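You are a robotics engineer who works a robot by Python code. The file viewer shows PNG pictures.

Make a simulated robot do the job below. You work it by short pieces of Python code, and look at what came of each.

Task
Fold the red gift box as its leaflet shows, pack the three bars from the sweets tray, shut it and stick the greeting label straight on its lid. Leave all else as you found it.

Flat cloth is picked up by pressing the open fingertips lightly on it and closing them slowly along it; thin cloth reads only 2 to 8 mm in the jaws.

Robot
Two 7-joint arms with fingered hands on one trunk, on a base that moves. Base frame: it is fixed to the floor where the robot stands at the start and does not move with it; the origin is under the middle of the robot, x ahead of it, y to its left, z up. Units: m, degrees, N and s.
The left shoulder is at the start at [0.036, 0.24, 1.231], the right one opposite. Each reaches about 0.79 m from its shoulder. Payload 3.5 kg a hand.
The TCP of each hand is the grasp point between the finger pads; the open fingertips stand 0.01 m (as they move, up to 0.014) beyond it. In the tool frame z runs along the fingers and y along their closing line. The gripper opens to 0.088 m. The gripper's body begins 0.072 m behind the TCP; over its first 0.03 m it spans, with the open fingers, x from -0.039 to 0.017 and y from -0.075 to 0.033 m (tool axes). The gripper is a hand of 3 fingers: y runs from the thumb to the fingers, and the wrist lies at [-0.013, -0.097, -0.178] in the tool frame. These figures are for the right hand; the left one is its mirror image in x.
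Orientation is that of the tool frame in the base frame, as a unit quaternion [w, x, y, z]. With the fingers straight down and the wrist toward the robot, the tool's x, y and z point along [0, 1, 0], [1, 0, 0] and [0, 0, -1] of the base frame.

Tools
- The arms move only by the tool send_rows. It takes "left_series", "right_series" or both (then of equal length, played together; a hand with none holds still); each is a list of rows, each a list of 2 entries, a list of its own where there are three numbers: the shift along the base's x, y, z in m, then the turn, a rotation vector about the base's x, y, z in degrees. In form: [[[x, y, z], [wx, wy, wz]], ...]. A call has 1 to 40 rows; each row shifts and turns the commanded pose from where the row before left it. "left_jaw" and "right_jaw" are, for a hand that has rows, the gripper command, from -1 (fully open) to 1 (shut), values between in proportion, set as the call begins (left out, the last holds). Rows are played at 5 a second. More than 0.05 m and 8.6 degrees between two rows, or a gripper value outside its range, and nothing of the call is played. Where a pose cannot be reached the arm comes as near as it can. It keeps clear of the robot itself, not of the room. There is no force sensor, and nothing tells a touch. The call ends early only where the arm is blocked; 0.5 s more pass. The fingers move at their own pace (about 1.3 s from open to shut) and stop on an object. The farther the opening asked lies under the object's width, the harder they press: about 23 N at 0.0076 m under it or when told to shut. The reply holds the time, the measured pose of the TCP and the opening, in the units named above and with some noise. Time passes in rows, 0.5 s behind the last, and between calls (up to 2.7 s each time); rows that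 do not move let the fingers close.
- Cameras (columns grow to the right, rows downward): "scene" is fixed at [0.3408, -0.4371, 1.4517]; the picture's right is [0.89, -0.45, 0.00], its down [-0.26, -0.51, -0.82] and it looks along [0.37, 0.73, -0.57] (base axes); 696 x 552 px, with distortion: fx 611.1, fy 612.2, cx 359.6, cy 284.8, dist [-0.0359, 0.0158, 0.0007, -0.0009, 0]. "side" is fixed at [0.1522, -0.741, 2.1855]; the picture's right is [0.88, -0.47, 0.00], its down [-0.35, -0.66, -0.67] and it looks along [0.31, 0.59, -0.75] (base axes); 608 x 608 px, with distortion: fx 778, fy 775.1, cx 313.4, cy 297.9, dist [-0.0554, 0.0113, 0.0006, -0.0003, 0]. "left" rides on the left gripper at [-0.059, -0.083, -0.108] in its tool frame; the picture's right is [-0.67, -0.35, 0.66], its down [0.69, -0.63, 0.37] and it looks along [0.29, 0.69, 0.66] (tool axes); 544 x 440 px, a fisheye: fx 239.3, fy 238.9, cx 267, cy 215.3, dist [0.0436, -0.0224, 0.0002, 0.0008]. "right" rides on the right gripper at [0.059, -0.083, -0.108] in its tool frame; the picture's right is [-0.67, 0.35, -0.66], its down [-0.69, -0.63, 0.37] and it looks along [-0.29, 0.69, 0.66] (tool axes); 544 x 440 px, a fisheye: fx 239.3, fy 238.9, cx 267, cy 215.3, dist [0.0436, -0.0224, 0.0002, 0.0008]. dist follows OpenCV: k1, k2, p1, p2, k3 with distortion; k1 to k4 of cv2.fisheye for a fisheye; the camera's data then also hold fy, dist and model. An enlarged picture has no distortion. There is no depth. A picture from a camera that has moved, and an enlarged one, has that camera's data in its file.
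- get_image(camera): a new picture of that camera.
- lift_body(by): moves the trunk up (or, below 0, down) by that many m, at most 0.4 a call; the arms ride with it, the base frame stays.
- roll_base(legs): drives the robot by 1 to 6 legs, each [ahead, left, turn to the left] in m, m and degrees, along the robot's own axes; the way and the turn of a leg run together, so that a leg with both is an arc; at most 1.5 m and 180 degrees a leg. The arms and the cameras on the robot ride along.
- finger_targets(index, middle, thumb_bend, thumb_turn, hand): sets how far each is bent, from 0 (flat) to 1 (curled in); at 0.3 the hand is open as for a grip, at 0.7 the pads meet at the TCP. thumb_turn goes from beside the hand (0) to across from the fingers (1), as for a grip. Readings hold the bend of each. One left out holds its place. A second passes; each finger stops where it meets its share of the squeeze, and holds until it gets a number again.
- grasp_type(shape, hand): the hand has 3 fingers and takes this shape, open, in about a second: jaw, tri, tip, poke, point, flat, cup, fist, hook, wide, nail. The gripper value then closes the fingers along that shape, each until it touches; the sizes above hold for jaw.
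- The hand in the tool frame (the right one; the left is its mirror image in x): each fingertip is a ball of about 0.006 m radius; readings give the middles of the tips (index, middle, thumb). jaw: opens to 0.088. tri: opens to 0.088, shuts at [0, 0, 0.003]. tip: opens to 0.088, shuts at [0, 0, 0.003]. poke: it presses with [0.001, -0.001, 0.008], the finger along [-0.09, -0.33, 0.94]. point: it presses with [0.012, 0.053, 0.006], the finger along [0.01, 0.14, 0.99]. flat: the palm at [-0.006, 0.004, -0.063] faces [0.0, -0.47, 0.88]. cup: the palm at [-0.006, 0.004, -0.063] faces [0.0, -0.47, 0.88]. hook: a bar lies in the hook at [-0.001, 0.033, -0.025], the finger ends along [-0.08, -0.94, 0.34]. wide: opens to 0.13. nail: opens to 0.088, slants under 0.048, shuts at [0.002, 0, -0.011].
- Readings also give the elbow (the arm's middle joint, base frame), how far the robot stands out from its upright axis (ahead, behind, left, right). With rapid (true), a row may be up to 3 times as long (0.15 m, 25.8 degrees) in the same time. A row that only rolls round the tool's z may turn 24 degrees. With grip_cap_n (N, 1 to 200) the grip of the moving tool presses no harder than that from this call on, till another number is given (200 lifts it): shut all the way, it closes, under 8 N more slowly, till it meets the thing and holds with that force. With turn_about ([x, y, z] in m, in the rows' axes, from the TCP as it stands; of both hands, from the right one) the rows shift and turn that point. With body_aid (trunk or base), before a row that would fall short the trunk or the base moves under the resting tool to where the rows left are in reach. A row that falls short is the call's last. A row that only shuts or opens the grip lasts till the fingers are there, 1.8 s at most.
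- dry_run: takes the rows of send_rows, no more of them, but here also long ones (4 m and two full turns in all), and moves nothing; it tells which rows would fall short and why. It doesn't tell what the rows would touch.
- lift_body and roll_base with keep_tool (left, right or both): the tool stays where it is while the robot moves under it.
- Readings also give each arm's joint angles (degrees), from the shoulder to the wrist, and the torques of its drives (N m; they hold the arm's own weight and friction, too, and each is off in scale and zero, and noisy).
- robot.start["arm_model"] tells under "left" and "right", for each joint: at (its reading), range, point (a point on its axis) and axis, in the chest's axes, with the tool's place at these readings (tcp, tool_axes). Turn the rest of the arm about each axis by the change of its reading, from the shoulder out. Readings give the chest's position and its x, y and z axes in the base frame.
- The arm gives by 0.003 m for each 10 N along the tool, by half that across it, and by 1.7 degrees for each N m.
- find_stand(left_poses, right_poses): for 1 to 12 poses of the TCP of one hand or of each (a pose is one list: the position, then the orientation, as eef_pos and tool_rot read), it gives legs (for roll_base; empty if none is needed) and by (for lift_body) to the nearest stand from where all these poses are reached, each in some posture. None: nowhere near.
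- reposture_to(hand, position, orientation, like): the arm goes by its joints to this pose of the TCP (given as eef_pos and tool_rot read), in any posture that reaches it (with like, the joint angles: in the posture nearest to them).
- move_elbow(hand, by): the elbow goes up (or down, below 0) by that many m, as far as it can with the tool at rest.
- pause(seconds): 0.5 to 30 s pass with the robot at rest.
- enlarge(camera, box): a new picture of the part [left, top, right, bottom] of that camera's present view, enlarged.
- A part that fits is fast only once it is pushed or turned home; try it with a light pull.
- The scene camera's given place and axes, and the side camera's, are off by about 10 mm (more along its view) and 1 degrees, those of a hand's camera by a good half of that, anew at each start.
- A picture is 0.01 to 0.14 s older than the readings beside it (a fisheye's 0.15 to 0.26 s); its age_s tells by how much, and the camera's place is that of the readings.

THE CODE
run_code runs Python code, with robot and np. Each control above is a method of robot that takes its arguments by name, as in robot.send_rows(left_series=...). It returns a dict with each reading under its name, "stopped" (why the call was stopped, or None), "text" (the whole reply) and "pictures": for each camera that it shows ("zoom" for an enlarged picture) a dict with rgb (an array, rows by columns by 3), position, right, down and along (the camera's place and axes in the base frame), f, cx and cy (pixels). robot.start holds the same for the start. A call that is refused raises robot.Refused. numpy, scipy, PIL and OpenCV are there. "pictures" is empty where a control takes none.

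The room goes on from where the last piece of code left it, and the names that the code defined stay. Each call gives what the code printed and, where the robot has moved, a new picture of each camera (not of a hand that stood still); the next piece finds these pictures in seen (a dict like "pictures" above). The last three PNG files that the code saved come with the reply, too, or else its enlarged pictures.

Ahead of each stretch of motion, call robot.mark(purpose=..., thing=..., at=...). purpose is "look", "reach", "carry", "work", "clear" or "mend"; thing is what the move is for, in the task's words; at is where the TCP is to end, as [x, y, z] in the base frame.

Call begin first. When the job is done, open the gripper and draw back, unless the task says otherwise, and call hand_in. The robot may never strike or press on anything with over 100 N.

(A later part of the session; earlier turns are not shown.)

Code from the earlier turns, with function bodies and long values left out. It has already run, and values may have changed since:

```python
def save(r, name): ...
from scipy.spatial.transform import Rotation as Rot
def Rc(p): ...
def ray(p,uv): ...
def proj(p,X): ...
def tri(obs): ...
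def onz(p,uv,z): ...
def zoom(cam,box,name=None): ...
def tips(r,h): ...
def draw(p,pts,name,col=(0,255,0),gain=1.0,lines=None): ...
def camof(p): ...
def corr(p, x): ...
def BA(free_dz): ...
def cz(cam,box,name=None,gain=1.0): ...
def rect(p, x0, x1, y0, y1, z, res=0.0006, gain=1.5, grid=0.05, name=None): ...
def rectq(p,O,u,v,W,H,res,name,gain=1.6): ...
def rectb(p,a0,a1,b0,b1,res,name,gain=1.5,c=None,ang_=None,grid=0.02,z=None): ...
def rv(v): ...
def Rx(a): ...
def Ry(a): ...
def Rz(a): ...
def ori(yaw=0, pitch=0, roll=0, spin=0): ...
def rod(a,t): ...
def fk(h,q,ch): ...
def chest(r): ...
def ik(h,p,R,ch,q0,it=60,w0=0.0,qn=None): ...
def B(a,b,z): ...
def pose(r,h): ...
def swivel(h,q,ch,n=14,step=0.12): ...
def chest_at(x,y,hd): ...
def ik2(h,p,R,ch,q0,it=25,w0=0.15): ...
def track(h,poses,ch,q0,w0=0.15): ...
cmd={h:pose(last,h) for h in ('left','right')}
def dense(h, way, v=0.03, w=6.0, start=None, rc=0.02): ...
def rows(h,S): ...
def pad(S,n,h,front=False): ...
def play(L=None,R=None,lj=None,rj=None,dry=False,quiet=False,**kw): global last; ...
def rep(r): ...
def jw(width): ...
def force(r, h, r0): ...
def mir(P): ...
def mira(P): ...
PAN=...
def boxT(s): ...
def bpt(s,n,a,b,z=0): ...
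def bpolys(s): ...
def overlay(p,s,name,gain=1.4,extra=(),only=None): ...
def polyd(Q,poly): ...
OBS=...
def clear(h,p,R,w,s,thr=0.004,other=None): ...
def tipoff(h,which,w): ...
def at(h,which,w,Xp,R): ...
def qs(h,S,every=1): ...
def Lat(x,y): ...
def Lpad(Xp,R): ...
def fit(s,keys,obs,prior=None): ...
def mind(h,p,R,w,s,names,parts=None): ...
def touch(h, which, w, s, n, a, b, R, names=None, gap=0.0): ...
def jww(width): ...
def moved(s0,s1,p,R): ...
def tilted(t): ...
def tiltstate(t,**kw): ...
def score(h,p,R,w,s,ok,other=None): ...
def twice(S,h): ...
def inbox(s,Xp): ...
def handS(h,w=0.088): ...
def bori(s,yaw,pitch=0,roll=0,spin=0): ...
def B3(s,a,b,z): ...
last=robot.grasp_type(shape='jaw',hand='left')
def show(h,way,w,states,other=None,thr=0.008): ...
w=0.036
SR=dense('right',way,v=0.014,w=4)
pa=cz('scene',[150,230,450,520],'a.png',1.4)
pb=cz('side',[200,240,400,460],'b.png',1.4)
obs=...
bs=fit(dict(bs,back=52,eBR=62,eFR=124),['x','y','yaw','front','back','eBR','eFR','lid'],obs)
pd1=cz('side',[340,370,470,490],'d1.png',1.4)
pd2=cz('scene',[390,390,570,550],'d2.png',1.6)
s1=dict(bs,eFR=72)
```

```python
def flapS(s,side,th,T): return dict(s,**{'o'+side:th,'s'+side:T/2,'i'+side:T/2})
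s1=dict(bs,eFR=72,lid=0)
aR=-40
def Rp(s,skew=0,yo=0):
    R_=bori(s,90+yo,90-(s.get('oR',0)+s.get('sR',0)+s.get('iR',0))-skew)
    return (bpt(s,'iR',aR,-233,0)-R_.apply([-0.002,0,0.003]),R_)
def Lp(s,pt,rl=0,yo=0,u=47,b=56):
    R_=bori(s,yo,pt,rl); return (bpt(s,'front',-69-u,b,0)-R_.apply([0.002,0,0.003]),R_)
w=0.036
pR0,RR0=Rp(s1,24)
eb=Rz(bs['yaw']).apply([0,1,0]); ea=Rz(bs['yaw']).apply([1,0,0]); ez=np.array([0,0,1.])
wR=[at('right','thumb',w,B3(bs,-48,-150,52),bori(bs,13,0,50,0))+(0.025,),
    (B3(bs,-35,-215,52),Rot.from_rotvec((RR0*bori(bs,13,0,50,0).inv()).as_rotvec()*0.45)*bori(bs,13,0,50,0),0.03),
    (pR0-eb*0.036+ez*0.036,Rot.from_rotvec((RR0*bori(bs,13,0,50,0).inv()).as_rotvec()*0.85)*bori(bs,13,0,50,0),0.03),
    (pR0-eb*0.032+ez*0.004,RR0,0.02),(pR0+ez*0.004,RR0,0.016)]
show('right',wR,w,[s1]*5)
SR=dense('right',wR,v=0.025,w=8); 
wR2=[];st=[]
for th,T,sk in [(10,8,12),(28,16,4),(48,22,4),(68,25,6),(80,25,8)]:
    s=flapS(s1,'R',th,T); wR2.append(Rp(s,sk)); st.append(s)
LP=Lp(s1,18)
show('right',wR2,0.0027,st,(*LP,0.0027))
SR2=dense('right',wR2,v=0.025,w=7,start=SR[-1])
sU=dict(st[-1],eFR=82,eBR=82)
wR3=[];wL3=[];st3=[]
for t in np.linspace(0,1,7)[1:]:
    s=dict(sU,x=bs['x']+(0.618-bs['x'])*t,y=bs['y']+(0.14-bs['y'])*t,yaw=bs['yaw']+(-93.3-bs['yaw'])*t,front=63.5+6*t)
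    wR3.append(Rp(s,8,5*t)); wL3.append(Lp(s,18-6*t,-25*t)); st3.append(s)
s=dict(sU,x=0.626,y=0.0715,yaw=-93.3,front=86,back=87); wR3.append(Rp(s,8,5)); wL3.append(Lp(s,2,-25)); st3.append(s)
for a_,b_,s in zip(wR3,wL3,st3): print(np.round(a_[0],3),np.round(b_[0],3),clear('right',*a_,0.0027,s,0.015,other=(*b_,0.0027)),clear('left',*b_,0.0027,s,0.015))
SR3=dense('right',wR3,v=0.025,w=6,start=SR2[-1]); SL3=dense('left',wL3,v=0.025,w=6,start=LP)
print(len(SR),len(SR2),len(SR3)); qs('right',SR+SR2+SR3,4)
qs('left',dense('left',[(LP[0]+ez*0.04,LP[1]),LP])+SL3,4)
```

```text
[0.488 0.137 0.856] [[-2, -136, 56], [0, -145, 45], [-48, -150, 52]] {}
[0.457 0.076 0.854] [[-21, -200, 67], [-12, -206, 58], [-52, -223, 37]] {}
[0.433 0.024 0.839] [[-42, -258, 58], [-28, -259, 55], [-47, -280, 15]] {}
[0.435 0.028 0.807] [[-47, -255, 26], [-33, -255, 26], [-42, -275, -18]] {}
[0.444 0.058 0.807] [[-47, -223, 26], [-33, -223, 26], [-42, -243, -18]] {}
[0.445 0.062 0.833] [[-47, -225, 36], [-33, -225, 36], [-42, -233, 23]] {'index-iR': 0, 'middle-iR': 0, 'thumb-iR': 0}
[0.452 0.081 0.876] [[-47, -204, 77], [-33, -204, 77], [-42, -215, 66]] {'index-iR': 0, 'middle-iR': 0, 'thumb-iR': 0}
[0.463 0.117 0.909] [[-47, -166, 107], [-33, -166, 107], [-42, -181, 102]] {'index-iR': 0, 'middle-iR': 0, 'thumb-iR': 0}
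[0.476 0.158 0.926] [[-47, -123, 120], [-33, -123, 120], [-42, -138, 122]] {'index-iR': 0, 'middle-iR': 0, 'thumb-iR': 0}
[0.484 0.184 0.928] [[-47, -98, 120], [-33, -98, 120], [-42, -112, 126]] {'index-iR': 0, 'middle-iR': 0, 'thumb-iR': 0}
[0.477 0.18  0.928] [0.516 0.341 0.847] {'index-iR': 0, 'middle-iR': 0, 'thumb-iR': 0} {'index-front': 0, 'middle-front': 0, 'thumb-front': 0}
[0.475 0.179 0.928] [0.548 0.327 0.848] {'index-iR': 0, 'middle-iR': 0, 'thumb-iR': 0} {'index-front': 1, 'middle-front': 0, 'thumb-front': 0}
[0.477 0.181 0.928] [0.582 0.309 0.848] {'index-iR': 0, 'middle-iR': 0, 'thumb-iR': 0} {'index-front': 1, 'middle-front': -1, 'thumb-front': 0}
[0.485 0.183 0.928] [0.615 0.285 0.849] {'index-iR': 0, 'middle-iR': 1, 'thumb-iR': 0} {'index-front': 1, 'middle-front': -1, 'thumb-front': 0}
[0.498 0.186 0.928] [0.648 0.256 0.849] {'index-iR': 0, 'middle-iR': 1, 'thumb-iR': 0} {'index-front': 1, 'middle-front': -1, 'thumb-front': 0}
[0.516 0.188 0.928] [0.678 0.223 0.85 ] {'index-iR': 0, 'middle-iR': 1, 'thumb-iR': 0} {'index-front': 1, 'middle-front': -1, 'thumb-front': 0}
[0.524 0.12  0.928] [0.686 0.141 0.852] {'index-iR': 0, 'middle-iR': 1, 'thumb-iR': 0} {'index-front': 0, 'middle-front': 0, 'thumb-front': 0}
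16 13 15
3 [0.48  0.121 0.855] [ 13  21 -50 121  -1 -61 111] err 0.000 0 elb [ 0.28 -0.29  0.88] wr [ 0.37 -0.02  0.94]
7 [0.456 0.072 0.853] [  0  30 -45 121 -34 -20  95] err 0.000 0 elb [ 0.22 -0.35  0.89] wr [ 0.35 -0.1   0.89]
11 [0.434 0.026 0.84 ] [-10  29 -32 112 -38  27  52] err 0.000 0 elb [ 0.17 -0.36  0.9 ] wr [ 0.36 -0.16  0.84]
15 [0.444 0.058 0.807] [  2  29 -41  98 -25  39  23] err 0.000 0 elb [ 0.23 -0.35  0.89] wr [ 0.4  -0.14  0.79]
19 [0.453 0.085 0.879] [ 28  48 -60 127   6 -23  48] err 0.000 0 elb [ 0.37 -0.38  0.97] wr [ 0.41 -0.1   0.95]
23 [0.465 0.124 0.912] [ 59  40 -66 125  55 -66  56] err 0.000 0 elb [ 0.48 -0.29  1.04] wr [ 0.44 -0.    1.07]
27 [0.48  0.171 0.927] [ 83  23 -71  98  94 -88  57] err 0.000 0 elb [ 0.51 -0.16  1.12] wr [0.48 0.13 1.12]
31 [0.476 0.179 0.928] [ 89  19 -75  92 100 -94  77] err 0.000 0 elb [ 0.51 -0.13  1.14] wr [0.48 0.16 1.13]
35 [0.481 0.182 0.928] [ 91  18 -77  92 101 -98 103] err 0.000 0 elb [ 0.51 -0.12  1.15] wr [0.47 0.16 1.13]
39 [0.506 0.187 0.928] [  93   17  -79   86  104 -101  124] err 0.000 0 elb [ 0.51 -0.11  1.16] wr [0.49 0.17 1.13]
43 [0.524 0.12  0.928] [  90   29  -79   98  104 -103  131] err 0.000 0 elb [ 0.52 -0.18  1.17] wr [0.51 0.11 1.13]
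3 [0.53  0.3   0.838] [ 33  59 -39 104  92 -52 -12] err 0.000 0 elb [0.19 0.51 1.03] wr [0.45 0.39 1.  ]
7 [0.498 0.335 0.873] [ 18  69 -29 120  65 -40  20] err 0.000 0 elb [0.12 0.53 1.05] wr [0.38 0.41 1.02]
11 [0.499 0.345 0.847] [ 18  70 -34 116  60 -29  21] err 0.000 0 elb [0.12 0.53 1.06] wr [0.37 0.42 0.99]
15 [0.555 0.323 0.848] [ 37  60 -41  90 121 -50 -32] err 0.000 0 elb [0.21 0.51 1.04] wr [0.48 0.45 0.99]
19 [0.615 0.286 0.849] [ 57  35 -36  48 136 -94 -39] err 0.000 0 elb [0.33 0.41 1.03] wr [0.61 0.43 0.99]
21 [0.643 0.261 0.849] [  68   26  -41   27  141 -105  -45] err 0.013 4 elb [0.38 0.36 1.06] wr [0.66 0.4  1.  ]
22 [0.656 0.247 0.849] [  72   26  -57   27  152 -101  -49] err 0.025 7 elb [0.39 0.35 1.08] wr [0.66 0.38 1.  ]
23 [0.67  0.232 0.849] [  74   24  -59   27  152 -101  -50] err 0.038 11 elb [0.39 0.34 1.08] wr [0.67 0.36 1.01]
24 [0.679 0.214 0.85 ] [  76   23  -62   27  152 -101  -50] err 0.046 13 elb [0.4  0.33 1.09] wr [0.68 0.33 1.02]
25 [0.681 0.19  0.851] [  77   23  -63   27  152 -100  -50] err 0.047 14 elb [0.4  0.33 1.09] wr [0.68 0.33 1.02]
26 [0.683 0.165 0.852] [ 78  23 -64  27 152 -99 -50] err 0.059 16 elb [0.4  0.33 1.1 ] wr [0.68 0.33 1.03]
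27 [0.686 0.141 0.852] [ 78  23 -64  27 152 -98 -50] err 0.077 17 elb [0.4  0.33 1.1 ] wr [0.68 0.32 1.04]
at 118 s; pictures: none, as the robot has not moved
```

```python
def chb(dx=0,dy=0,dh=0,dz=0,r=None):
    r=r or last; c,A=chest(r); b=np.array(r['robot x, y, heading'][:2]+[0]); Z=Rz(dh).as_matrix()
    return (Z@(c-b)+b+[dx,dy,dz],Z@A)
def armcl(P,s,thr=0.04,ch=None):
    out={}
    Wd=np.r_[np.linspace(P[2],P[3],8),np.linspace(P[3],P[5],12)]; rr=np.r_[[0.052]*8,np.linspace(0.052,0.04,12)]
    if s is not None:
        for n,(Rp_,tp) in boxT(s).items():
            d=(polyd((Wd-tp)@Rp_,PAN[n][3])-rr).min()
            if d<thr: out[n]=int(d*1000)
    for n,(lo,hi) in OBS.items():
        d=(np.linalg.norm(Wd-np.clip(Wd,lo,hi),axis=1)-rr).min()
        if d<thr: out[n]=int(d*1000)
    return out
def qs2(h,S,states=None,every=1,ch=None,q=None,pr=True):
    q=np.radians(last[h+'_joint angles']) if q is None else q; ch=ch or chest(last); worst=0
    for i,(p,R_) in enumerate(S):
        q,ep,er,P=ik2(h,p,R_,ch,q,it=12,w0=0.1); worst=max(worst,ep)
        s=None if states is None else (states if isinstance(states,dict) else states[min(int(i*len(states)/len(S)),len(states)-1)])
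        if pr and(i%every==every-1 or i==len(S)-1): print(i,np.round(p,3),np.round(np.degrees(q)).astype(int),'err %.3f'%ep,'elb',np.round(P[3],2),'wr',np.round(P[5],2),armcl(P,s))
    return q
sB=dict(sU,x=0.626,y=0.0715,yaw=-93.3,front=87,back=87)
def LZ(s,l,z,a=aR,side='R'): return B3(s,a,(-107+l) if side=='R' else (107-l),z)
roll=[(LZ(sB,62,92),bori(sB,95,0)),(LZ(sB,45,82),bori(sB,95,5)),(LZ(sB,20,68),bori(sB,95,20)),(LZ(sB,18,50),bori(sB,95,0)),(LZ(sB,4,36),bori(sB,95,-12))]
SR4=dense('right',roll,v=0.015,w=6,start=SR3[-1])
wL3=[Lp(s,18-6*t,30*t) for t,s in zip(np.linspace(0,1,7)[1:],st3)]+[Lp(st3[-1],2,30)]
SL3=dense('left',wL3,v=0.025,w=6,start=LP)
for b in [(0,0,0,0),(0,0,-22,0),(-0.03,0.03,-22,0.06),(-0.04,0.06,-25,0.03),(-0.06,0.0,-25,0.06)]:
    print('BASE',b); ch=chb(*b)
    q=qs2('right',SR,s1,16,ch); q=qs2('right',SR2,st,7,ch,q); q=qs2('right',SR3,st3,8,ch,q); q=qs2('right',SR4,sB,4,ch,q)
    q=qs2('left',dense('left',[(LP[0]+ez*0.04,LP[1]),LP]),s1,40,ch); qs2('left',SL3,st3,8,ch,q)
```

```text
BASE (0, 0, 0, 0)
15 [0.444 0.058 0.807] [  2  29 -41  98 -25  39  23] err 0.000 elb [ 0.23 -0.35  0.89] wr [ 0.4  -0.14  0.79] {}
6 [0.462 0.113 0.906] [ 52  43 -65 128  43 -58  54] err 0.000 elb [ 0.46 -0.32  1.02] wr [ 0.43 -0.03  1.04] {}
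12 [0.484 0.184 0.928] [ 87  18 -72  88 102 -92  55] err 0.000 elb [ 0.51 -0.13  1.13] wr [0.49 0.16 1.13] {}
7 [0.485 0.183 0.928] [ 92  18 -78  91 102 -98 109] err 0.000 elb [ 0.51 -0.12  1.16] wr [0.47 0.16 1.13] {}
14 [0.524 0.12  0.928] [  90   29  -79   98  104 -103  131] err 0.000 elb [ 0.52 -0.18  1.17] wr [0.51 0.11 1.13] {}
3 [0.575 0.115 0.899] [  83   28  -80  100   80 -108  137] err 0.000 elb [ 0.52 -0.18  1.13] wr [0.49 0.1  1.08] {'tuck': 8}
7 [0.547 0.116 0.873] [  65   19  -77  107   56 -134  149] err 0.000 elb [ 0.48 -0.18  1.02] wr [0.4  0.1  1.02] {'dR': 10}
11 [0.539 0.117 0.852] [  51   13  -57  102   56 -131  127] err 0.000 elb [ 0.43 -0.18  0.96] wr [0.44 0.1  1.03] {'dR': -5}
13 [0.525 0.117 0.838] [  49   11  -51   98   65 -133  124] err 0.000 elb [ 0.42 -0.17  0.95] wr [0.47 0.1  1.03] {'lid': 29, 'dR': -13, 'tuck': 33}
10 [0.485 0.349 0.847] [  9  65 -25 120  49 -36  30] err 0.000 elb [0.09 0.52 1.03] wr [0.35 0.41 0.99] {}
7 [0.597 0.296 0.847] [ 42  55 -45  91 108 -43 -53] err 0.000 elb [0.23 0.49 1.04] wr [0.5  0.4  0.99] {}
15 [0.681 0.165 0.85 ] [ 55  25 -37  65 103 -68 -74] err 0.000 elb [0.34 0.37 1.  ] wr [0.61 0.28 1.  ] {}
16 [0.683 0.141 0.85 ] [ 57  23 -41  67  97 -66 -68] err 0.000 elb [0.35 0.36 1.01] wr [0.61 0.25 1.01] {}
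BASE (0, 0, -22, 0)
15 [0.444 0.058 0.807] [ 27  22 -63  83 -18  43  24] err 0.000 elb [ 0.22 -0.34  0.9 ] wr [ 0.4  -0.14  0.79] {}
6 [0.462 0.113 0.906] [ 82  25 -88 109  46 -34  53] err 0.000 elb [ 0.41 -0.31  1.11] wr [ 0.43 -0.03  1.04] {}
12 [0.484 0.184 0.928] [100 -10 -77  60 110 -83  30] err 0.000 elb [ 0.4  -0.11  1.16] wr [0.49 0.16 1.13] {}
7 [0.485 0.183 0.928] [ 95 -10 -72  64  98 -98  87] err 0.000 elb [ 0.4  -0.12  1.14] wr [0.47 0.16 1.13] {}
14 [0.524 0.12  0.928] [  89   -1  -68   71   97 -109  111] err 0.000 elb [ 0.42 -0.17  1.12] wr [0.51 0.11 1.13] {}
3 [0.575 0.115 0.899] [  82   -1  -71   75   68 -102  111] err 0.000 elb [ 0.41 -0.18  1.08] wr [0.49 0.1  1.08] {'tuck': 33}
7 [0.547 0.116 0.873] [  63   -4  -73   87   34 -110  117] err 0.000 elb [ 0.37 -0.19  1.  ] wr [0.4  0.1  1.02] {'dR': 38}
11 [0.539 0.117 0.852] [  54  -11  -57   80   38 -111  100] err 0.000 elb [ 0.33 -0.16  0.97] wr [0.44 0.1  1.03] {'dR': 25}
13 [0.525 0.117 0.838] [  54  -14  -51   74   47 -116   96] err 0.000 elb [ 0.33 -0.14  0.97] wr [0.47 0.1  1.03] {'dR': 15}
10 [0.485 0.349 0.847] [-39  57  13 129  46 -29  25] err 0.000 elb [0.09 0.5  1.06] wr [0.35 0.41 0.99] {}
7 [0.597 0.296 0.847] [ 41  95 -75 109  23  11  26] err 0.000 elb [0.32 0.51 1.19] wr [0.5  0.4  0.99] {}
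15 [0.681 0.165 0.85 ] [ 74  73 -97  94 -28  17  58] err 0.000 elb [0.43 0.43 1.17] wr [0.61 0.28 1.  ] {}
16 [0.683 0.141 0.85 ] [  83   69 -107   95  -27    9   66] err 0.000 elb [0.45 0.41 1.19] wr [0.61 0.25 1.01] {}
BASE (-0.03, 0.03, -22, 0.06)
15 [0.444 0.058 0.807] [ 31  17 -64  59 -21  62  16] err 0.000 elb [ 0.21 -0.28  0.96] wr [ 0.4  -0.14  0.79] {}
6 [0.462 0.113 0.906] [ 83  26 -99 100  29 -17  59] err 0.000 elb [ 0.38 -0.29  1.17] wr [ 0.43 -0.03  1.04] {}
12 [0.484 0.184 0.928] [ 127  -19 -135   54  -19   43  141] err 0.000 elb [ 0.33 -0.02  1.29] wr [0.49 0.16 1.13] {}
7 [0.485 0.183 0.928] [ 143  -20 -141   75   18   21  169] err 0.020 elb [0.3  0.01 1.34] wr [0.45 0.13 1.13] {}
14 [0.524 0.12  0.928] [ 112   -1 -112   66  120  -60   91] err 0.000 elb [ 0.39 -0.11  1.28] wr [0.51 0.11 1.13] {}
3 [0.575 0.115 0.899] [ 92   2 -95  68  73 -74 110] err 0.000 elb [ 0.39 -0.15  1.19] wr [0.49 0.1  1.08] {}
7 [0.547 0.116 0.873] [ 66   1 -82  80  31 -94 119] err 0.000 elb [ 0.35 -0.18  1.07] wr [0.4  0.1  1.02] {}
11 [0.539 0.117 0.852] [ 55  -5 -62  72  35 -95  95] err 0.000 elb [ 0.31 -0.15  1.03] wr [0.44 0.1  1.03] {}
13 [0.525 0.117 0.838] [ 55  -9 -56  65  44 -98  89] err 0.000 elb [ 0.31 -0.14  1.03] wr [0.47 0.1  1.03] {'dR': 33}
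10 [0.485 0.349 0.847] [-25  53  -2 120  32 -29  31] err 0.000 elb [0.1  0.52 1.07] wr [0.35 0.41 0.99] {}
7 [0.597 0.296 0.847] [ 43  81 -78  98  30   9  16] err 0.000 elb [0.33 0.52 1.19] wr [0.5  0.4  0.99] {}
15 [0.681 0.165 0.85 ] [ 70  59 -98  77 -14  18  42] err 0.000 elb [0.43 0.41 1.18] wr [0.61 0.28 1.  ] {}
16 [0.683 0.141 0.85 ] [  76   56 -104   79  -13   11   49] err 0.000 elb [0.45 0.39 1.19] wr [0.61 0.25 1.01] {}
BASE (-0.04, 0.06, -25, 0.03)
15 [0.444 0.058 0.807] [ 35  22 -66  65 -18  60  20] err 0.000 elb [ 0.2  -0.28  0.95] wr [ 0.4  -0.14  0.79] {}
6 [0.462 0.113 0.906] [  92   28 -103  101   26  -10   65] err 0.000 elb [ 0.36 -0.27  1.19] wr [ 0.43 -0.03  1.04] {}
12 [0.484 0.184 0.928] [ 132  -16 -133   58  -17   45  135] err 0.000 elb [ 0.32 -0.01  1.29] wr [0.49 0.16 1.13] {}
7 [0.485 0.183 0.928] [ 145  -20 -143   70   11   32  169] err 0.011 elb [0.28 0.03 1.32] wr [0.46 0.14 1.13] {}
14 [0.524 0.12  0.928] [ 157  -20 -143   93   51    5  169] err 0.053 elb [0.25 0.04 1.35] wr [0.41 0.1  1.12] {}
3 [0.575 0.115 0.899] [ 107    3 -108   70   85  -60  108] err 0.000 elb [ 0.37 -0.12  1.23] wr [0.49 0.1  1.08] {}
7 [0.547 0.116 0.873] [ 77   6 -89  85  41 -92 125] err 0.000 elb [ 0.35 -0.17  1.09] wr [0.4  0.1  1.02] {}
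11 [0.539 0.117 0.852] [ 63   0 -67  77  46 -95  98] err 0.000 elb [ 0.32 -0.16  1.03] wr [0.44 0.1  1.03] {'dR': 38}
13 [0.525 0.117 0.838] [ 62  -4 -60  70  55 -99  91] err 0.000 elb [ 0.32 -0.14  1.03] wr [0.47 0.1  1.03] {'dR': 31}
10 [0.485 0.349 0.847] [-27  53   1 128  29 -37  42] err 0.000 elb [0.1  0.55 1.04] wr [0.35 0.41 0.99] {}
7 [0.597 0.296 0.847] [ 41  85 -73 104  43   3   9] err 0.000 elb [0.33 0.54 1.17] wr [0.5  0.4  0.99] {}
15 [0.681 0.165 0.85 ] [  77   62 -104   82   -5   14   41] err 0.000 elb [0.45 0.43 1.18] wr [0.61 0.28 1.  ] {}
16 [0.683 0.141 0.85 ] [  83   58 -110   83   -3    8   47] err 0.000 elb [0.46 0.4  1.2 ] wr [0.61 0.25 1.01] {}
BASE (-0.06, 0.0, -25, 0.06)
15 [0.444 0.058 0.807] [ 38   5 -66  42 -22  69  15] err 0.000 elb [ 0.21 -0.26  0.97] wr [ 0.4  -0.14  0.79] {}
6 [0.462 0.113 0.906] [  91   15 -105   86   24   -7   69] err 0.000 elb [ 0.35 -0.26  1.2 ] wr [ 0.43 -0.03  1.04] {}
12 [0.484 0.184 0.928] [101 -20 -90  34 -97  69 148] err 0.011 elb [ 0.31 -0.08  1.2 ] wr [0.48 0.14 1.13] {}
7 [0.485 0.183 0.928] [  79  -20  -47   41 -161   95  169] err 0.034 elb [ 0.31 -0.11  1.13] wr [0.49 0.11 1.14] {}
14 [0.524 0.12  0.928] [ 97 -20 -89   5 -91  83 169] err 0.045 elb [ 0.31 -0.09  1.18] wr [0.57 0.03 1.13] {'tuck': 36}
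3 [0.575 0.115 0.899] [  92  -20 -127    5  -44   53  169] err 0.039 elb [ 0.31 -0.1   1.15] wr [0.57 0.01 1.08] {'tuck': -14}
7 [0.547 0.116 0.873] [ 82 -20 -97   5 -84  28 169] err 0.106 elb [ 0.3  -0.1   1.12] wr [ 0.55 -0.    1.02] {'lid': -26, 'dR': -10, 'tuck': -36}
11 [0.539 0.117 0.852] [ 84 -20 -98   5 -83  46 169] err 0.082 elb [ 0.3  -0.1   1.13] wr [0.55 0.   1.03] {'lid': -12, 'dR': 1, 'tuck': -38}
13 [0.525 0.117 0.838] [ 83 -20 -97   5 -77  57 169] err 0.050 elb [ 0.3  -0.1   1.13] wr [0.55 0.   1.02] {'lid': -18, 'dR': -3, 'tuck': -36}
10 [0.485 0.349 0.847] [-27  55   3 114  43 -23  22] err 0.000 elb [0.09 0.49 1.08] wr [0.35 0.41 0.99] {}
7 [0.597 0.296 0.847] [ 41  83 -77  90  17  18  26] err 0.000 elb [0.31 0.48 1.19] wr [0.5  0.4  0.99] {}
15 [0.681 0.165 0.85 ] [ 62  62 -86  70 -28  28  45] err 0.000 elb [0.4  0.39 1.16] wr [0.61 0.28 1.  ] {}
16 [0.683 0.141 0.85 ] [ 67  60 -93  73 -29  21  54] err 0.000 elb [0.42 0.37 1.18] wr [0.61 0.25 1.01] {}
at 118 s; pictures: none, as the robot has not moved
```

```python
Q=np.array([0.6555,-0.004])
def Bstate(psi,b_s,gap=0.0745):
    n=np.array([np.cos(np.radians(psi)),np.sin(np.radians(psi))]); e=np.array([-n[1],n[0]]); c=Q-gap*n-b_s/1000*e
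    return dict(sU,x=c[0],y=c[1],yaw=psi,front=87,back=87)
def Lp(s,pt,rl=0,yo=0,u=47,b=40):
    R_=bori(s,yo,pt,rl); return (bpt(s,'front',-69-u,b,0)-R_.apply([0.002,0,0.003]),R_)
LP=Lp(s1,18)
for psi,b_s in [(-75,20),(-80,25)]:
    sB=Bstate(psi,b_s); s0_=Bstate(psi,b_s,0.14); print('B',psi,round(sB['x'],4),round(sB['y'],4),'left tip',np.round(B3(sB,63,250,0),3),np.round(B3(sB,-63,250,0),3))
    wR3=[];wL3=[];st3=[]
    for t in np.linspace(0,1,6)[1:]:
        s=dict(sU,x=bs['x']+(s0_['x']-bs['x'])*t,y=bs['y']+(s0_['y']-bs['y'])*t,yaw=bs['yaw']+(psi-bs['yaw'])*t,front=66+4*t)
        wR3.append(Rp(s,8,0)); wL3.append(Lp(s,18-6*t,22*t)); st3.append(s)
    wR3.append(Rp(sB,8)); wL3.append(Lp(sB,2,22)); st3.append(sB)
    SR3=dense('right',wR3,v=0.025,w=6,start=SR2[-1]); SL3=dense('left',wL3,v=0.025,w=6,start=LP)
    roll=[(LZ(sB,62,92),bori(sB,90,0)),(LZ(sB,45,82),bori(sB,90,5)),(LZ(sB,20,68),bori(sB,90,20)),(LZ(sB,18,50),bori(sB,90,0)),(LZ(sB,4,36),bori(sB,90,-12))]
    SR4=dense('right',roll,v=0.015,w=6,start=SR3[-1])
    print([clear('right',*x,0.04,None,0.01,other=(*wL3[-1],0.003)) for x in roll])
    for b in [(0,0,0,0),(0,0,0,0.06),(0,0,-10,0.03)]:
        print('BASE',b); ch=chb(*b)
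        q=qs2('right',SR,s1,16,ch); q=qs2('right',SR2,st,70,ch,q); q=qs2('right',SR3,st3,80,ch,q); q=qs2('right',SR4,sB,4,ch,q)
        q=qs2('left',dense('left',[(LP[0]+ez*0.04,LP[1]),LP]),s1,40,ch); qs2('left',SL3,st3,80,ch,q)
```

```text
B -75 0.6169 0.0628 left tip [0.875 0.067 0.802] [0.842 0.188 0.802]
[{'HANDS index-palm': 4}, {'HANDS middle-index': 15}, {'HANDS middle-index': 47}, {'HANDS middle-index': 43}, {}]
BASE (0, 0, 0, 0)
15 [0.444 0.058 0.807] [  2  29 -41  98 -25  39  23] err 0.000 elb [ 0.23 -0.35  0.89] wr [ 0.4  -0.14  0.79] {}
12 [0.484 0.184 0.928] [ 87  18 -72  88 102 -92  55] err 0.000 elb [ 0.51 -0.13  1.13] wr [0.49 0.16 1.13] {}
12 [0.506 0.076 0.928] [ 88  38 -80 110 102 -99 120] err 0.000 elb [ 0.52 -0.22  1.17] wr [0.49 0.06 1.13] {}
3 [0.555 0.088 0.899] [  78   35  -77  111   74 -103  124] err 0.000 elb [ 0.51 -0.23  1.11] wr [0.47 0.05 1.08] {'tuck': 29}
7 [0.528 0.08  0.873] [  55   29  -73  121   40 -120  127] err 0.000 elb [ 0.46 -0.25  1.  ] wr [0.39 0.03 1.02] {'dR': 34}
11 [0.52  0.078 0.852] [  42   21  -54  115   51 -123  108] err 0.000 elb [ 0.41 -0.23  0.94] wr [0.43 0.04 1.03] {'dR': 21}
13 [0.507 0.075 0.838] [  42   18  -49  110   65 -129  109] err 0.000 elb [ 0.41 -0.22  0.94] wr [0.45 0.05 1.03] {'dR': 8}
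10 [0.481 0.334 0.847] [  8  63 -26 123  45 -39  34] err 0.000 elb [0.09 0.52 1.02] wr [0.34 0.39 0.99] {}
13 [0.634 0.141 0.851] [ 59  36 -58  87  82 -53 -26] err 0.000 elb [0.33 0.41 1.03] wr [0.56 0.23 1.02] {}
BASE (0, 0, 0, 0.06)
15 [0.444 0.058 0.807] [  5  25 -43  81 -25  52  13] err 0.000 elb [ 0.24 -0.32  0.94] wr [ 0.4  -0.14  0.79] {}
12 [0.484 0.184 0.928] [ 78  14 -72  85  93 -91  52] err 0.000 elb [ 0.49 -0.13  1.14] wr [0.49 0.16 1.13] {}
12 [0.506 0.076 0.928] [  76   34  -76  107   91 -102  118] err 0.000 elb [ 0.51 -0.23  1.16] wr [0.49 0.06 1.13] {}
3 [0.555 0.088 0.899] [  65   31  -73  106   61 -103  117] err 0.000 elb [ 0.49 -0.23  1.1 ] wr [0.47 0.05 1.08] {'tuck': 36}
7 [0.528 0.08  0.873] [  42   25  -69  113   22 -107  114] err 0.000 elb [ 0.41 -0.26  1.  ] wr [0.39 0.03 1.02] {}
11 [0.52  0.078 0.852] [  33   17  -52  108   34 -109   95] err 0.000 elb [ 0.37 -0.23  0.97] wr [0.43 0.04 1.03] {}
13 [0.507 0.075 0.838] [  32   13  -47  103   46 -116   93] err 0.000 elb [ 0.36 -0.22  0.97] wr [0.45 0.05 1.03] {'dR': 28}
10 [0.481 0.334 0.847] [  6  56 -28 114  41 -32  25] err 0.000 elb [0.08 0.49 1.05] wr [0.34 0.39 0.99] {}
13 [0.634 0.141 0.851] [ 56  32 -61  79  80 -45 -35] err 0.000 elb [0.33 0.4  1.07] wr [0.56 0.23 1.02] {}
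BASE (0, 0, -10, 0.03)
15 [0.444 0.058 0.807] [ 14  25 -52  84 -23  46  19] err 0.000 elb [ 0.23 -0.33  0.92] wr [ 0.4  -0.14  0.79] {}
12 [0.484 0.184 0.928] [ 89   4 -76  74 100 -87  43] err 0.000 elb [ 0.46 -0.12  1.15] wr [0.49 0.16 1.13] {}
12 [0.506 0.076 0.928] [  84   23  -77   98   96 -100  110] err 0.000 elb [ 0.48 -0.23  1.16] wr [0.49 0.06 1.13] {}
3 [0.555 0.088 0.899] [ 74  21 -75  99  66 -99 111] err 0.000 elb [ 0.46 -0.23  1.1 ] wr [0.47 0.05 1.08] {}
7 [0.528 0.08  0.873] [  51   18  -72  109   28 -105  110] err 0.000 elb [ 0.39 -0.26  0.99] wr [0.39 0.03 1.02] {}
11 [0.52  0.078 0.852] [  42   10  -56  103   40 -110   93] err 0.000 elb [ 0.36 -0.23  0.96] wr [0.43 0.04 1.03] {}
13 [0.507 0.075 0.838] [  42    7  -51   98   52 -117   92] err 0.000 elb [ 0.35 -0.21  0.96] wr [0.45 0.05 1.03] {'dR': 29}
10 [0.481 0.334 0.847] [-13  61 -12 124  38 -32  33] err 0.000 elb [0.09 0.51 1.05] wr [0.34 0.39 0.99] {}
13 [0.634 0.141 0.851] [  84   53 -106   95   54  -13   11] err 0.000 elb [0.42 0.41 1.19] wr [0.56 0.23 1.02] {}
B -80 0.6179 0.065 left tip [0.875 0.046 0.802] [0.853 0.17  0.802]
[{'HANDS index-palm': 4}, {'HANDS middle-index': 15}, {'HANDS middle-index': 47}, {'HANDS middle-index': 43}, {}]
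BASE (0, 0, 0, 0)
15 [0.444 0.058 0.807] [  2  29 -41  98 -25  39  23] err 0.000 elb [ 0.23 -0.35  0.89] wr [ 0.4  -0.14  0.79] {}
12 [0.484 0.184 0.928] [ 87  18 -72  88 102 -92  55] err 0.000 elb [ 0.51 -0.13  1.13] wr [0.49 0.16 1.13] {}
13 [0.508 0.088 0.928] [  89   35  -80  107  103 -100  125] err 0.000 elb [ 0.52 -0.21  1.17] wr [0.49 0.07 1.13] {}
3 [0.559 0.095 0.899] [  80   33  -79  108   76 -105  130] err 0.000 elb [ 0.52 -0.21  1.12] wr [0.48 0.07 1.08] {'tuck': 22}
7 [0.531 0.09  0.873] [  58   26  -75  117   46 -127  137] err 0.000 elb [ 0.47 -0.22  1.  ] wr [0.39 0.05 1.02] {'dR': 24}
11 [0.523 0.089 0.852] [  44   18  -55  112   52 -128  116] err 0.000 elb [ 0.42 -0.21  0.94] wr [0.43 0.06 1.03] {'dR': 12}
13 [0.51  0.087 0.838] [  43   15  -49  107   65 -132  115] err 0.000 elb [ 0.41 -0.2   0.94] wr [0.45 0.06 1.03] {'dR': 0}
10 [0.481 0.334 0.847] [  8  63 -26 123  45 -39  34] err 0.000 elb [0.09 0.52 1.02] wr [0.34 0.39 0.99] {}
14 [0.642 0.142 0.851] [ 58  33 -53  82  89 -57 -37] err 0.000 elb [0.34 0.4  1.03] wr [0.57 0.23 1.02] {}
BASE (0, 0, 0, 0.06)
15 [0.444 0.058 0.807] [  5  25 -43  81 -25  52  13] err 0.000 elb [ 0.24 -0.32  0.94] wr [ 0.4  -0.14  0.79] {}
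12 [0.484 0.184 0.928] [ 78  14 -72  85  93 -91  52] err 0.000 elb [ 0.49 -0.13  1.14] wr [0.49 0.16 1.13] {}
13 [0.508 0.088 0.928] [  77   31  -77  104   92 -103  123] err 0.000 elb [ 0.51 -0.21  1.16] wr [0.49 0.07 1.13] {}
3 [0.559 0.095 0.899] [  67   28  -74  103   64 -106  124] err 0.000 elb [ 0.49 -0.22  1.11] wr [0.48 0.07 1.08] {'tuck': 28}
7 [0.531 0.09  0.873] [  44   22  -70  109   25 -113  121] err 0.000 elb [ 0.41 -0.23  1.  ] wr [0.39 0.05 1.02] {}
11 [0.523 0.089 0.852] [  34   13  -52  105   34 -113  101] err 0.000 elb [ 0.37 -0.21  0.97] wr [0.43 0.06 1.03] {'dR': 32}
13 [0.51  0.087 0.838] [  33    9  -46  100   44 -118   97] err 0.000 elb [ 0.36 -0.2   0.96] wr [0.45 0.06 1.03] {'dR': 21}
10 [0.481 0.334 0.847] [  6  56 -28 114  41 -32  25] err 0.000 elb [0.08 0.49 1.05] wr [0.34 0.39 0.99] {}
14 [0.642 0.142 0.851] [ 54  29 -54  74  87 -52 -47] err 0.000 elb [0.33 0.38 1.06] wr [0.57 0.23 1.02] {}
BASE (0, 0, -10, 0.03)
15 [0.444 0.058 0.807] [ 14  25 -52  84 -23  46  19] err 0.000 elb [ 0.23 -0.33  0.92] wr [ 0.4  -0.14  0.79] {}
12 [0.484 0.184 0.928] [ 89   4 -76  74 100 -87  43] err 0.000 elb [ 0.46 -0.12  1.15] wr [0.49 0.16 1.13] {}
13 [0.508 0.088 0.928] [  85   21  -77   95   97 -102  116] err 0.000 elb [ 0.48 -0.21  1.15] wr [0.49 0.07 1.13] {}
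3 [0.559 0.095 0.899] [  75   19  -76   96   67 -102  117] err 0.000 elb [ 0.46 -0.22  1.1 ] wr [0.48 0.07 1.08] {'tuck': 37}
7 [0.531 0.09  0.873] [  53   15  -73  106   30 -111  118] err 0.000 elb [ 0.4  -0.23  1.  ] wr [0.39 0.05 1.02] {}
11 [0.523 0.089 0.852] [  43    7  -56   99   39 -113   98] err 0.000 elb [ 0.36 -0.21  0.96] wr [0.43 0.06 1.03] {'dR': 35}
13 [0.51  0.087 0.838] [  42    3  -50   94   49 -119   96] err 0.000 elb [ 0.35 -0.19  0.96] wr [0.45 0.06 1.03] {'dR': 23}
10 [0.481 0.334 0.847] [-13  61 -12 124  38 -32  33] err 0.000 elb [0.09 0.51 1.05] wr [0.34 0.39 0.99] {}
14 [0.642 0.142 0.851] [  93   48 -120   91   29    0   35] err 0.000 elb [0.43 0.38 1.22] wr [0.57 0.23 1.02] {}
at 118 s; pictures: none, as the robot has not moved
```

```python
aR=-30
pR0,RR0=Rp(s1,24)
R0_=bori(bs,13,0,50,0); mix=lambda A,B,t: Rot.from_rotvec((B*A.inv()).as_rotvec()*t)*A
wR=[at('right','thumb',w,B3(bs,-48,-150,52),R0_)+(0.025,),
    (B3(bs,-33,-215,52),mix(R0_,RR0,0.45),0.03),
    (pR0-eb*0.038+ez*0.036,mix(R0_,RR0,0.85),0.03),
    (pR0-eb*0.036+ez*0.005,RR0,0.02)]
SR=dense('right',wR,v=0.025,w=8)
robot.mark(purpose='reach',thing='right side flap of the red gift box',at=[round(float(x),3) for x in SR[-1][0]])
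r=play(R=SR)
if not r['stopped']:
    robot.mark(purpose='reach',thing='front wall of the red gift box',at=[0.483,0.341,0.848])
    last=robot.lift_body(by=0.06,keep_tool='right'); rep(last); print(last['stopped'],last['chest position'],last['chest axes'])
pa=cz('scene',[150,230,450,540],'a.png',1.4); pb=cz('side',[200,240,400,470],'b.png',1.4)
```

```text
left p [0.5624 0.2652 0.8119] err mm [ 0.  -0.3  8.4] deg [-0.9 -0.8 -0. ] w 0.0778 elb [0.2687, 0.4671, 1.0234] q [ 46  48 -46  86 108 -68 -31]
right p [0.4436 0.0221 0.8079] err mm [ 0.7  1.4 -0.3] deg [-0.2  0.   0.1] w 0.0362 elb [0.1543, -0.3072, 0.8804] q [-10  16 -19  99 -66  57  46]
left p [0.5618 0.2659 0.8637] err mm [-0.6  0.4 60.2] deg [ 0.1  0.  -0. ] w 0.0876 elb [0.2649, 0.4503, 1.0776] q [ 45  43 -46  80 107 -72 -33]
right p [0.4438 0.0227 0.8075] err mm [ 0.9  2.  -0.7] deg [-0.3  0.2 -0.1] w 0.0362 elb [0.1683, -0.2824, 0.9319] q [ -7  12 -18  80 -65  68  32]
None [0.0997, 0.0065, 1.2302] [[0.976, 0.2088, -0.0624], [-0.2092, 0.9779, -0.0004], [0.0609, 0.0134, 0.9981]]
at 125 s; pictures: scene, right, left, side, a.png, b.png
```

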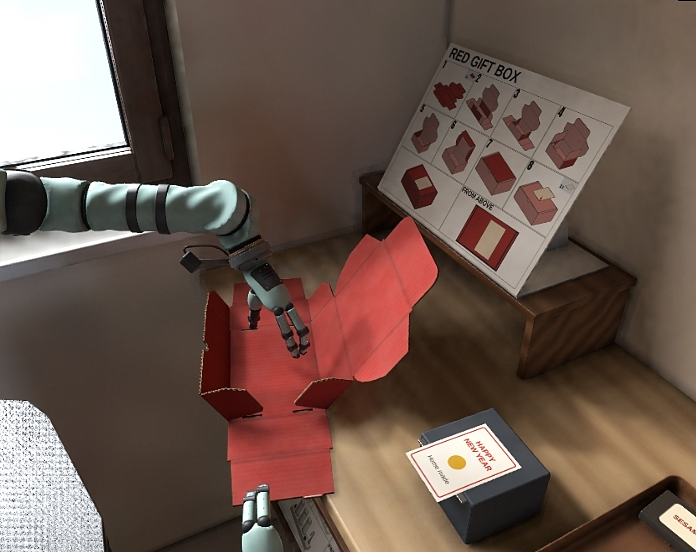

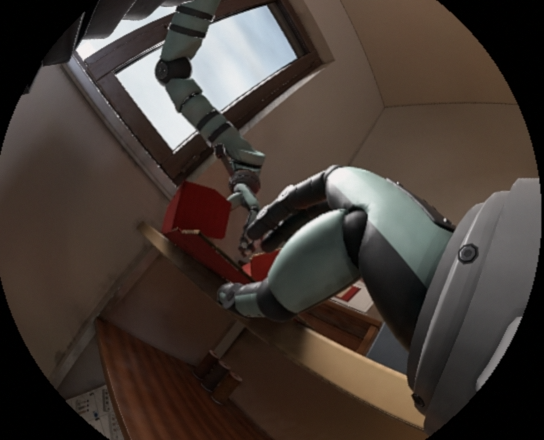

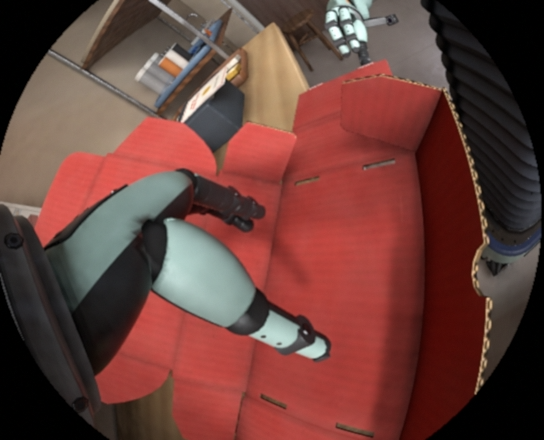

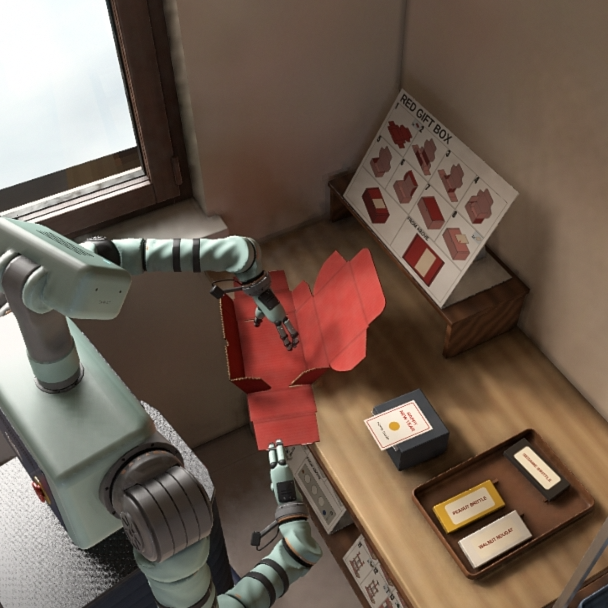

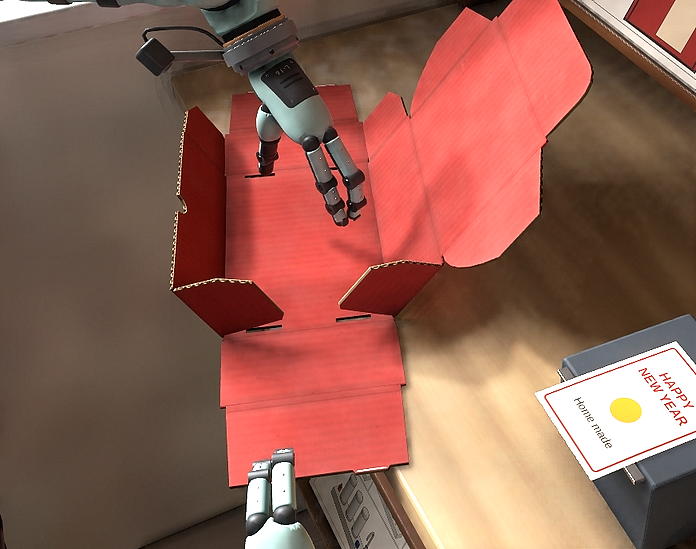

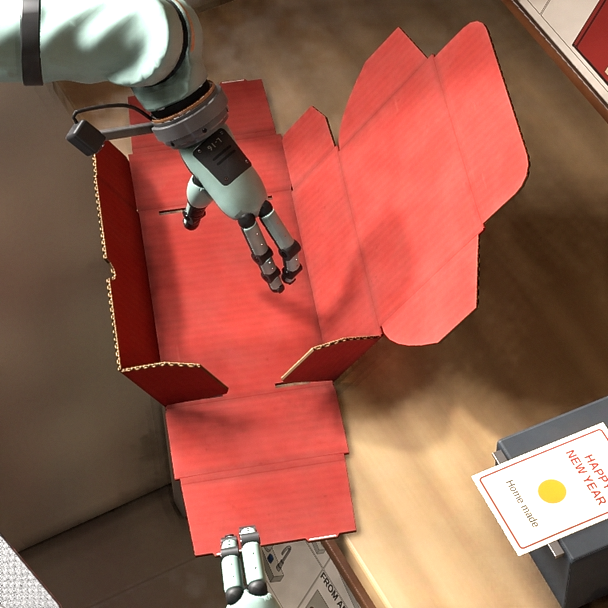

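```python
cmd['left']=(cmd['left'][0]+[0,0,0.06],cmd['left'][1])
obs=[(pb,'iR',(63,-247.5,1.35),(355,531)),(pb,'iR',(-63,-247.5,1.35),(194,555)),(pb,'iL',(63,247.5,1.35),(262,79)),(pb,'dL',(244,156,0),(399,27)),(pb,'eBL',(119,168,0),(313,106)),(pb,'dR',(244,-156,0),(478,306)),(pb,'eBR',(119,-168,0),(312,349)),(pb,'eBR',(76,-168,0),(282,379)),(pb,'front',(-137,-105.7,0),(119,371)),(pb,'eFR',(-119,-168,0),(200,365)),
(pa,'dL',(244,156,0),(466,7)),(pa,'iL',(63,247.5,1.35),(350,85)),(pa,'iR',(-63,-247.5,1.35),(229,486)),(pa,'iR',(63,-247.5,1.35),(408,462)),(pa,'dR',(244,-156,0),(541,213)),(pa,'floor',(36.5,-100.5,1.35),(353,318)),(pa,'floor',(-36.5,-100.5,1.35),(264,329)),(pa,'eBR',(119,-168,0),(371,267)),(pa,'eBR',(76,-168,0),(340,305)),(pa,'eFR',(-119,-168,0),(251,281)),(pa,'front',(-137,-105.7,0),(171,290)),(pa,'eFL',(-119,168,0),(189,106))]
bs=fit(dict(bs,eFR=72,lid=0),['x','y','yaw','front','back','eBR','eFR'],obs); s1=dict(bs)
def Lp(s,pt,rl=0,yo=0,u=48,b=48):
    R_=bori(s,yo,pt,rl); return (bpt(s,'front',-69-u,b,0)-R_.apply([0.002,0,0.003]),R_)
LP=Lp(s1,20,5)
up=-LP[1].apply([0,0,1])
wL=[(B3(bs,-62,28,92),mix(cmd['left'][1],LP[1],0.65),0.025),(LP[0]+up*0.04,LP[1],0.02),(LP[0],LP[1],0.012)]
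SL=dense('left',wL,v=0.02,w=8)
for i,x in enumerate(SL): print(np.round(x[0],3),clear('left',*x,max(0.036,0.088-0.0135*i),s1,0.008))
qs2('left',SL,s1,4)
pR0,RR0=Rp(s1,24)
SRi=dense('right',[(pR0+ez*0.005,RR0)],v=0.012)
wR2=[];st=[]
for th,T,sk in [(10,8,12),(28,16,4),(48,22,4),(68,25,7),(78,25,10)]:
    s=flapS(s1,'R',th,T); wR2.append(Rp(s,sk)); st.append(s)
SR2=dense('right',wR2,v=0.025,w=7,start=SRi[-1])
q=qs2('right',SRi+SR2,None,2)
d=play(R=SRi+SR2,dry=True)
```

```text
{'x': 0.5555, 'y': 0.2699, 'yaw': -17.6, 'front': 61.1, 'back': 52.7, 'eBR': 71.3, 'eFR': 74.6} res [ 1 -2  1  0 -1  0  0 -1  0  1 -1  2  1  0  0  0  0  0 -1 -1  0  0  0  0  0  0  0  0  0  2  0  0  0 -1 -1  2 -1  0  0  1  0  0  7  1]
[0.55  0.276 0.87 ] {}
[0.538 0.287 0.876] {}
[0.526 0.297 0.883] {}
[0.514 0.308 0.889] {}
[0.501 0.318 0.893] {}
[0.486 0.329 0.889] {}
[0.472 0.339 0.885] {}
[0.469 0.342 0.877] {}
[0.473 0.342 0.867] {}
[0.477 0.342 0.857] {}
[0.48  0.342 0.847] {}
3 [0.514 0.308 0.889] [ 25  59 -38 107  79 -45  -6] err 0.000 elb [0.16 0.51 1.08] wr [0.42 0.39 1.05] {}
7 [0.469 0.342 0.877] [  2  56 -25 118  39 -36  25] err 0.000 elb [0.06 0.49 1.05] wr [0.32 0.39 1.01] {}
10 [0.48  0.342 0.847] [  5  54 -30 112  34 -31  25] err 0.000 elb [0.07 0.49 1.04] wr [0.34 0.39 0.98] {}
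1 [0.45  0.043 0.808] [ -2  17 -29  78 -49  60  27] err 0.000 elb [ 0.2  -0.3   0.94] wr [ 0.4  -0.15  0.79] {}
3 [0.455 0.058 0.833] [  1  25 -38  90 -38  40  34] err 0.000 elb [ 0.22 -0.33  0.95] wr [ 0.41 -0.14  0.84] {}
5 [0.46  0.073 0.866] [ 14  39 -54 107 -27   5  55] err 0.000 elb [ 0.3  -0.37  0.99] wr [ 0.41 -0.12  0.92] {}
7 [0.465 0.091 0.888] [ 38  46 -72 116  -2 -22  63] err 0.000 elb [ 0.4  -0.36  1.05] wr [ 0.42 -0.08  0.99] {}
9 [0.471 0.11  0.906] [ 55  44 -80 118  29 -41  60] err 0.000 elb [ 0.46 -0.32  1.1 ] wr [ 0.44 -0.04  1.04] {}
11 [0.478 0.132 0.917] [ 67  37 -81 112  55 -55  55] err 0.000 elb [ 0.49 -0.26  1.14] wr [0.46 0.02 1.09] {}
13 [0.485 0.154 0.925] [ 75  27 -80 100  78 -68  51] err 0.000 elb [ 0.5  -0.2   1.16] wr [0.48 0.09 1.12] {}
15 [0.492 0.176 0.928] [ 80  16 -79  81  96 -82  46] err 0.000 elb [ 0.49 -0.13  1.17] wr [0.5  0.15 1.13] {}
16 rows; every row is in reach
right fingertips at the last pose, as now bent (base frame): [[0.495, 0.198, 0.915], [0.508, 0.195, 0.915], [0.486, 0.155, 0.935]]
at 125 s; pictures: scene, side
```

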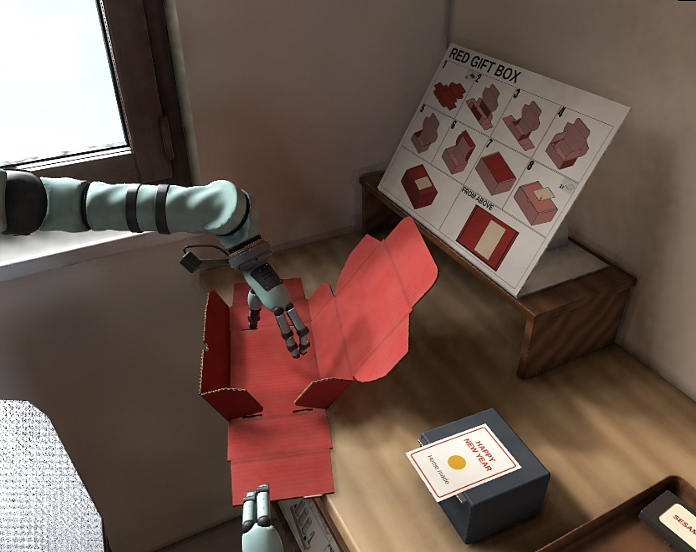

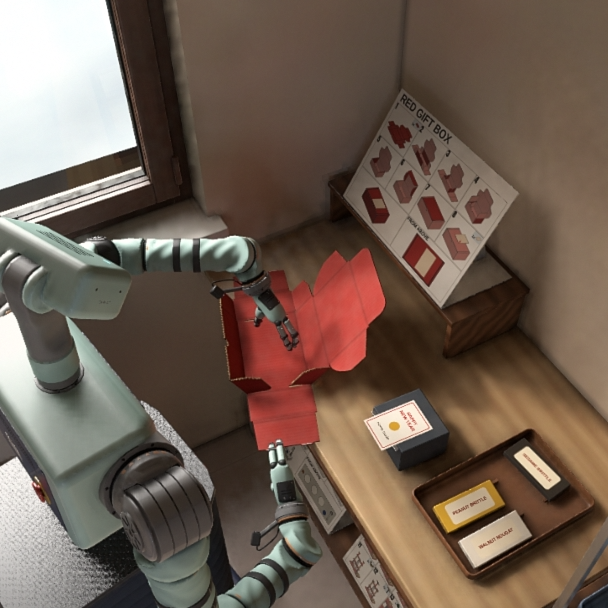

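```python
robot.mark(purpose='reach',thing='front wall and right side flap of the red gift box',at=[round(float(x),3) for x in LP[0]])
r=play(L=SL,R=pad(SRi,len(SL),'right',front=True),lj=jw(0.034))
if not r['stopped']: r=play(L=[cmd['left']]*2,lj=1)
print(r['left_bend'],[inbox(bs,t) for t in tips(r,'right')])
pa=cz('scene',[150,230,450,540],'a.png',1.4); pb=cz('side',[200,240,400,470],'b.png',1.4)
overlay(pb,bs,'b.png')
```

```text
left p [0.4786 0.34   0.8473] err mm [-1.8 -1.6  0.7] deg [-0.1  0.1 -0.1] w 0.034 elb [0.0586, 0.4635, 1.0189] q [  1  48 -22 112  43 -35  13]
right p [0.4542 0.0554 0.8073] err mm [ 0.3  0.6 -0.9] deg [-0.2  0.1 -0.1] w 0.0362 elb [0.1872, -0.2689, 0.929] q [ -3  11 -22  77 -61  63  31]
left p [0.4787 0.3398 0.8477] err mm [-1.7 -1.8  1.1] deg [-0.1  0.1 -0. ] w 0.0006 elb [0.0586, 0.4635, 1.0189] q [  1  48 -22 112  43 -35  13]
right p [0.4542 0.0553 0.8073] err mm [ 0.3  0.5 -0.9] deg [-0.2  0.1 -0.1] w 0.0362 elb [0.1872, -0.2689, 0.929] q [ -3  11 -22  77 -61  63  31]
[0.71, 0.71, 0.69, 1.0] [array([ -37., -223.,   25.]), array([ -23., -223.,   26.]), array([ -32., -243.,  -18.])]
at 130 s; pictures: scene, right, left, side, a.png, b.png
```

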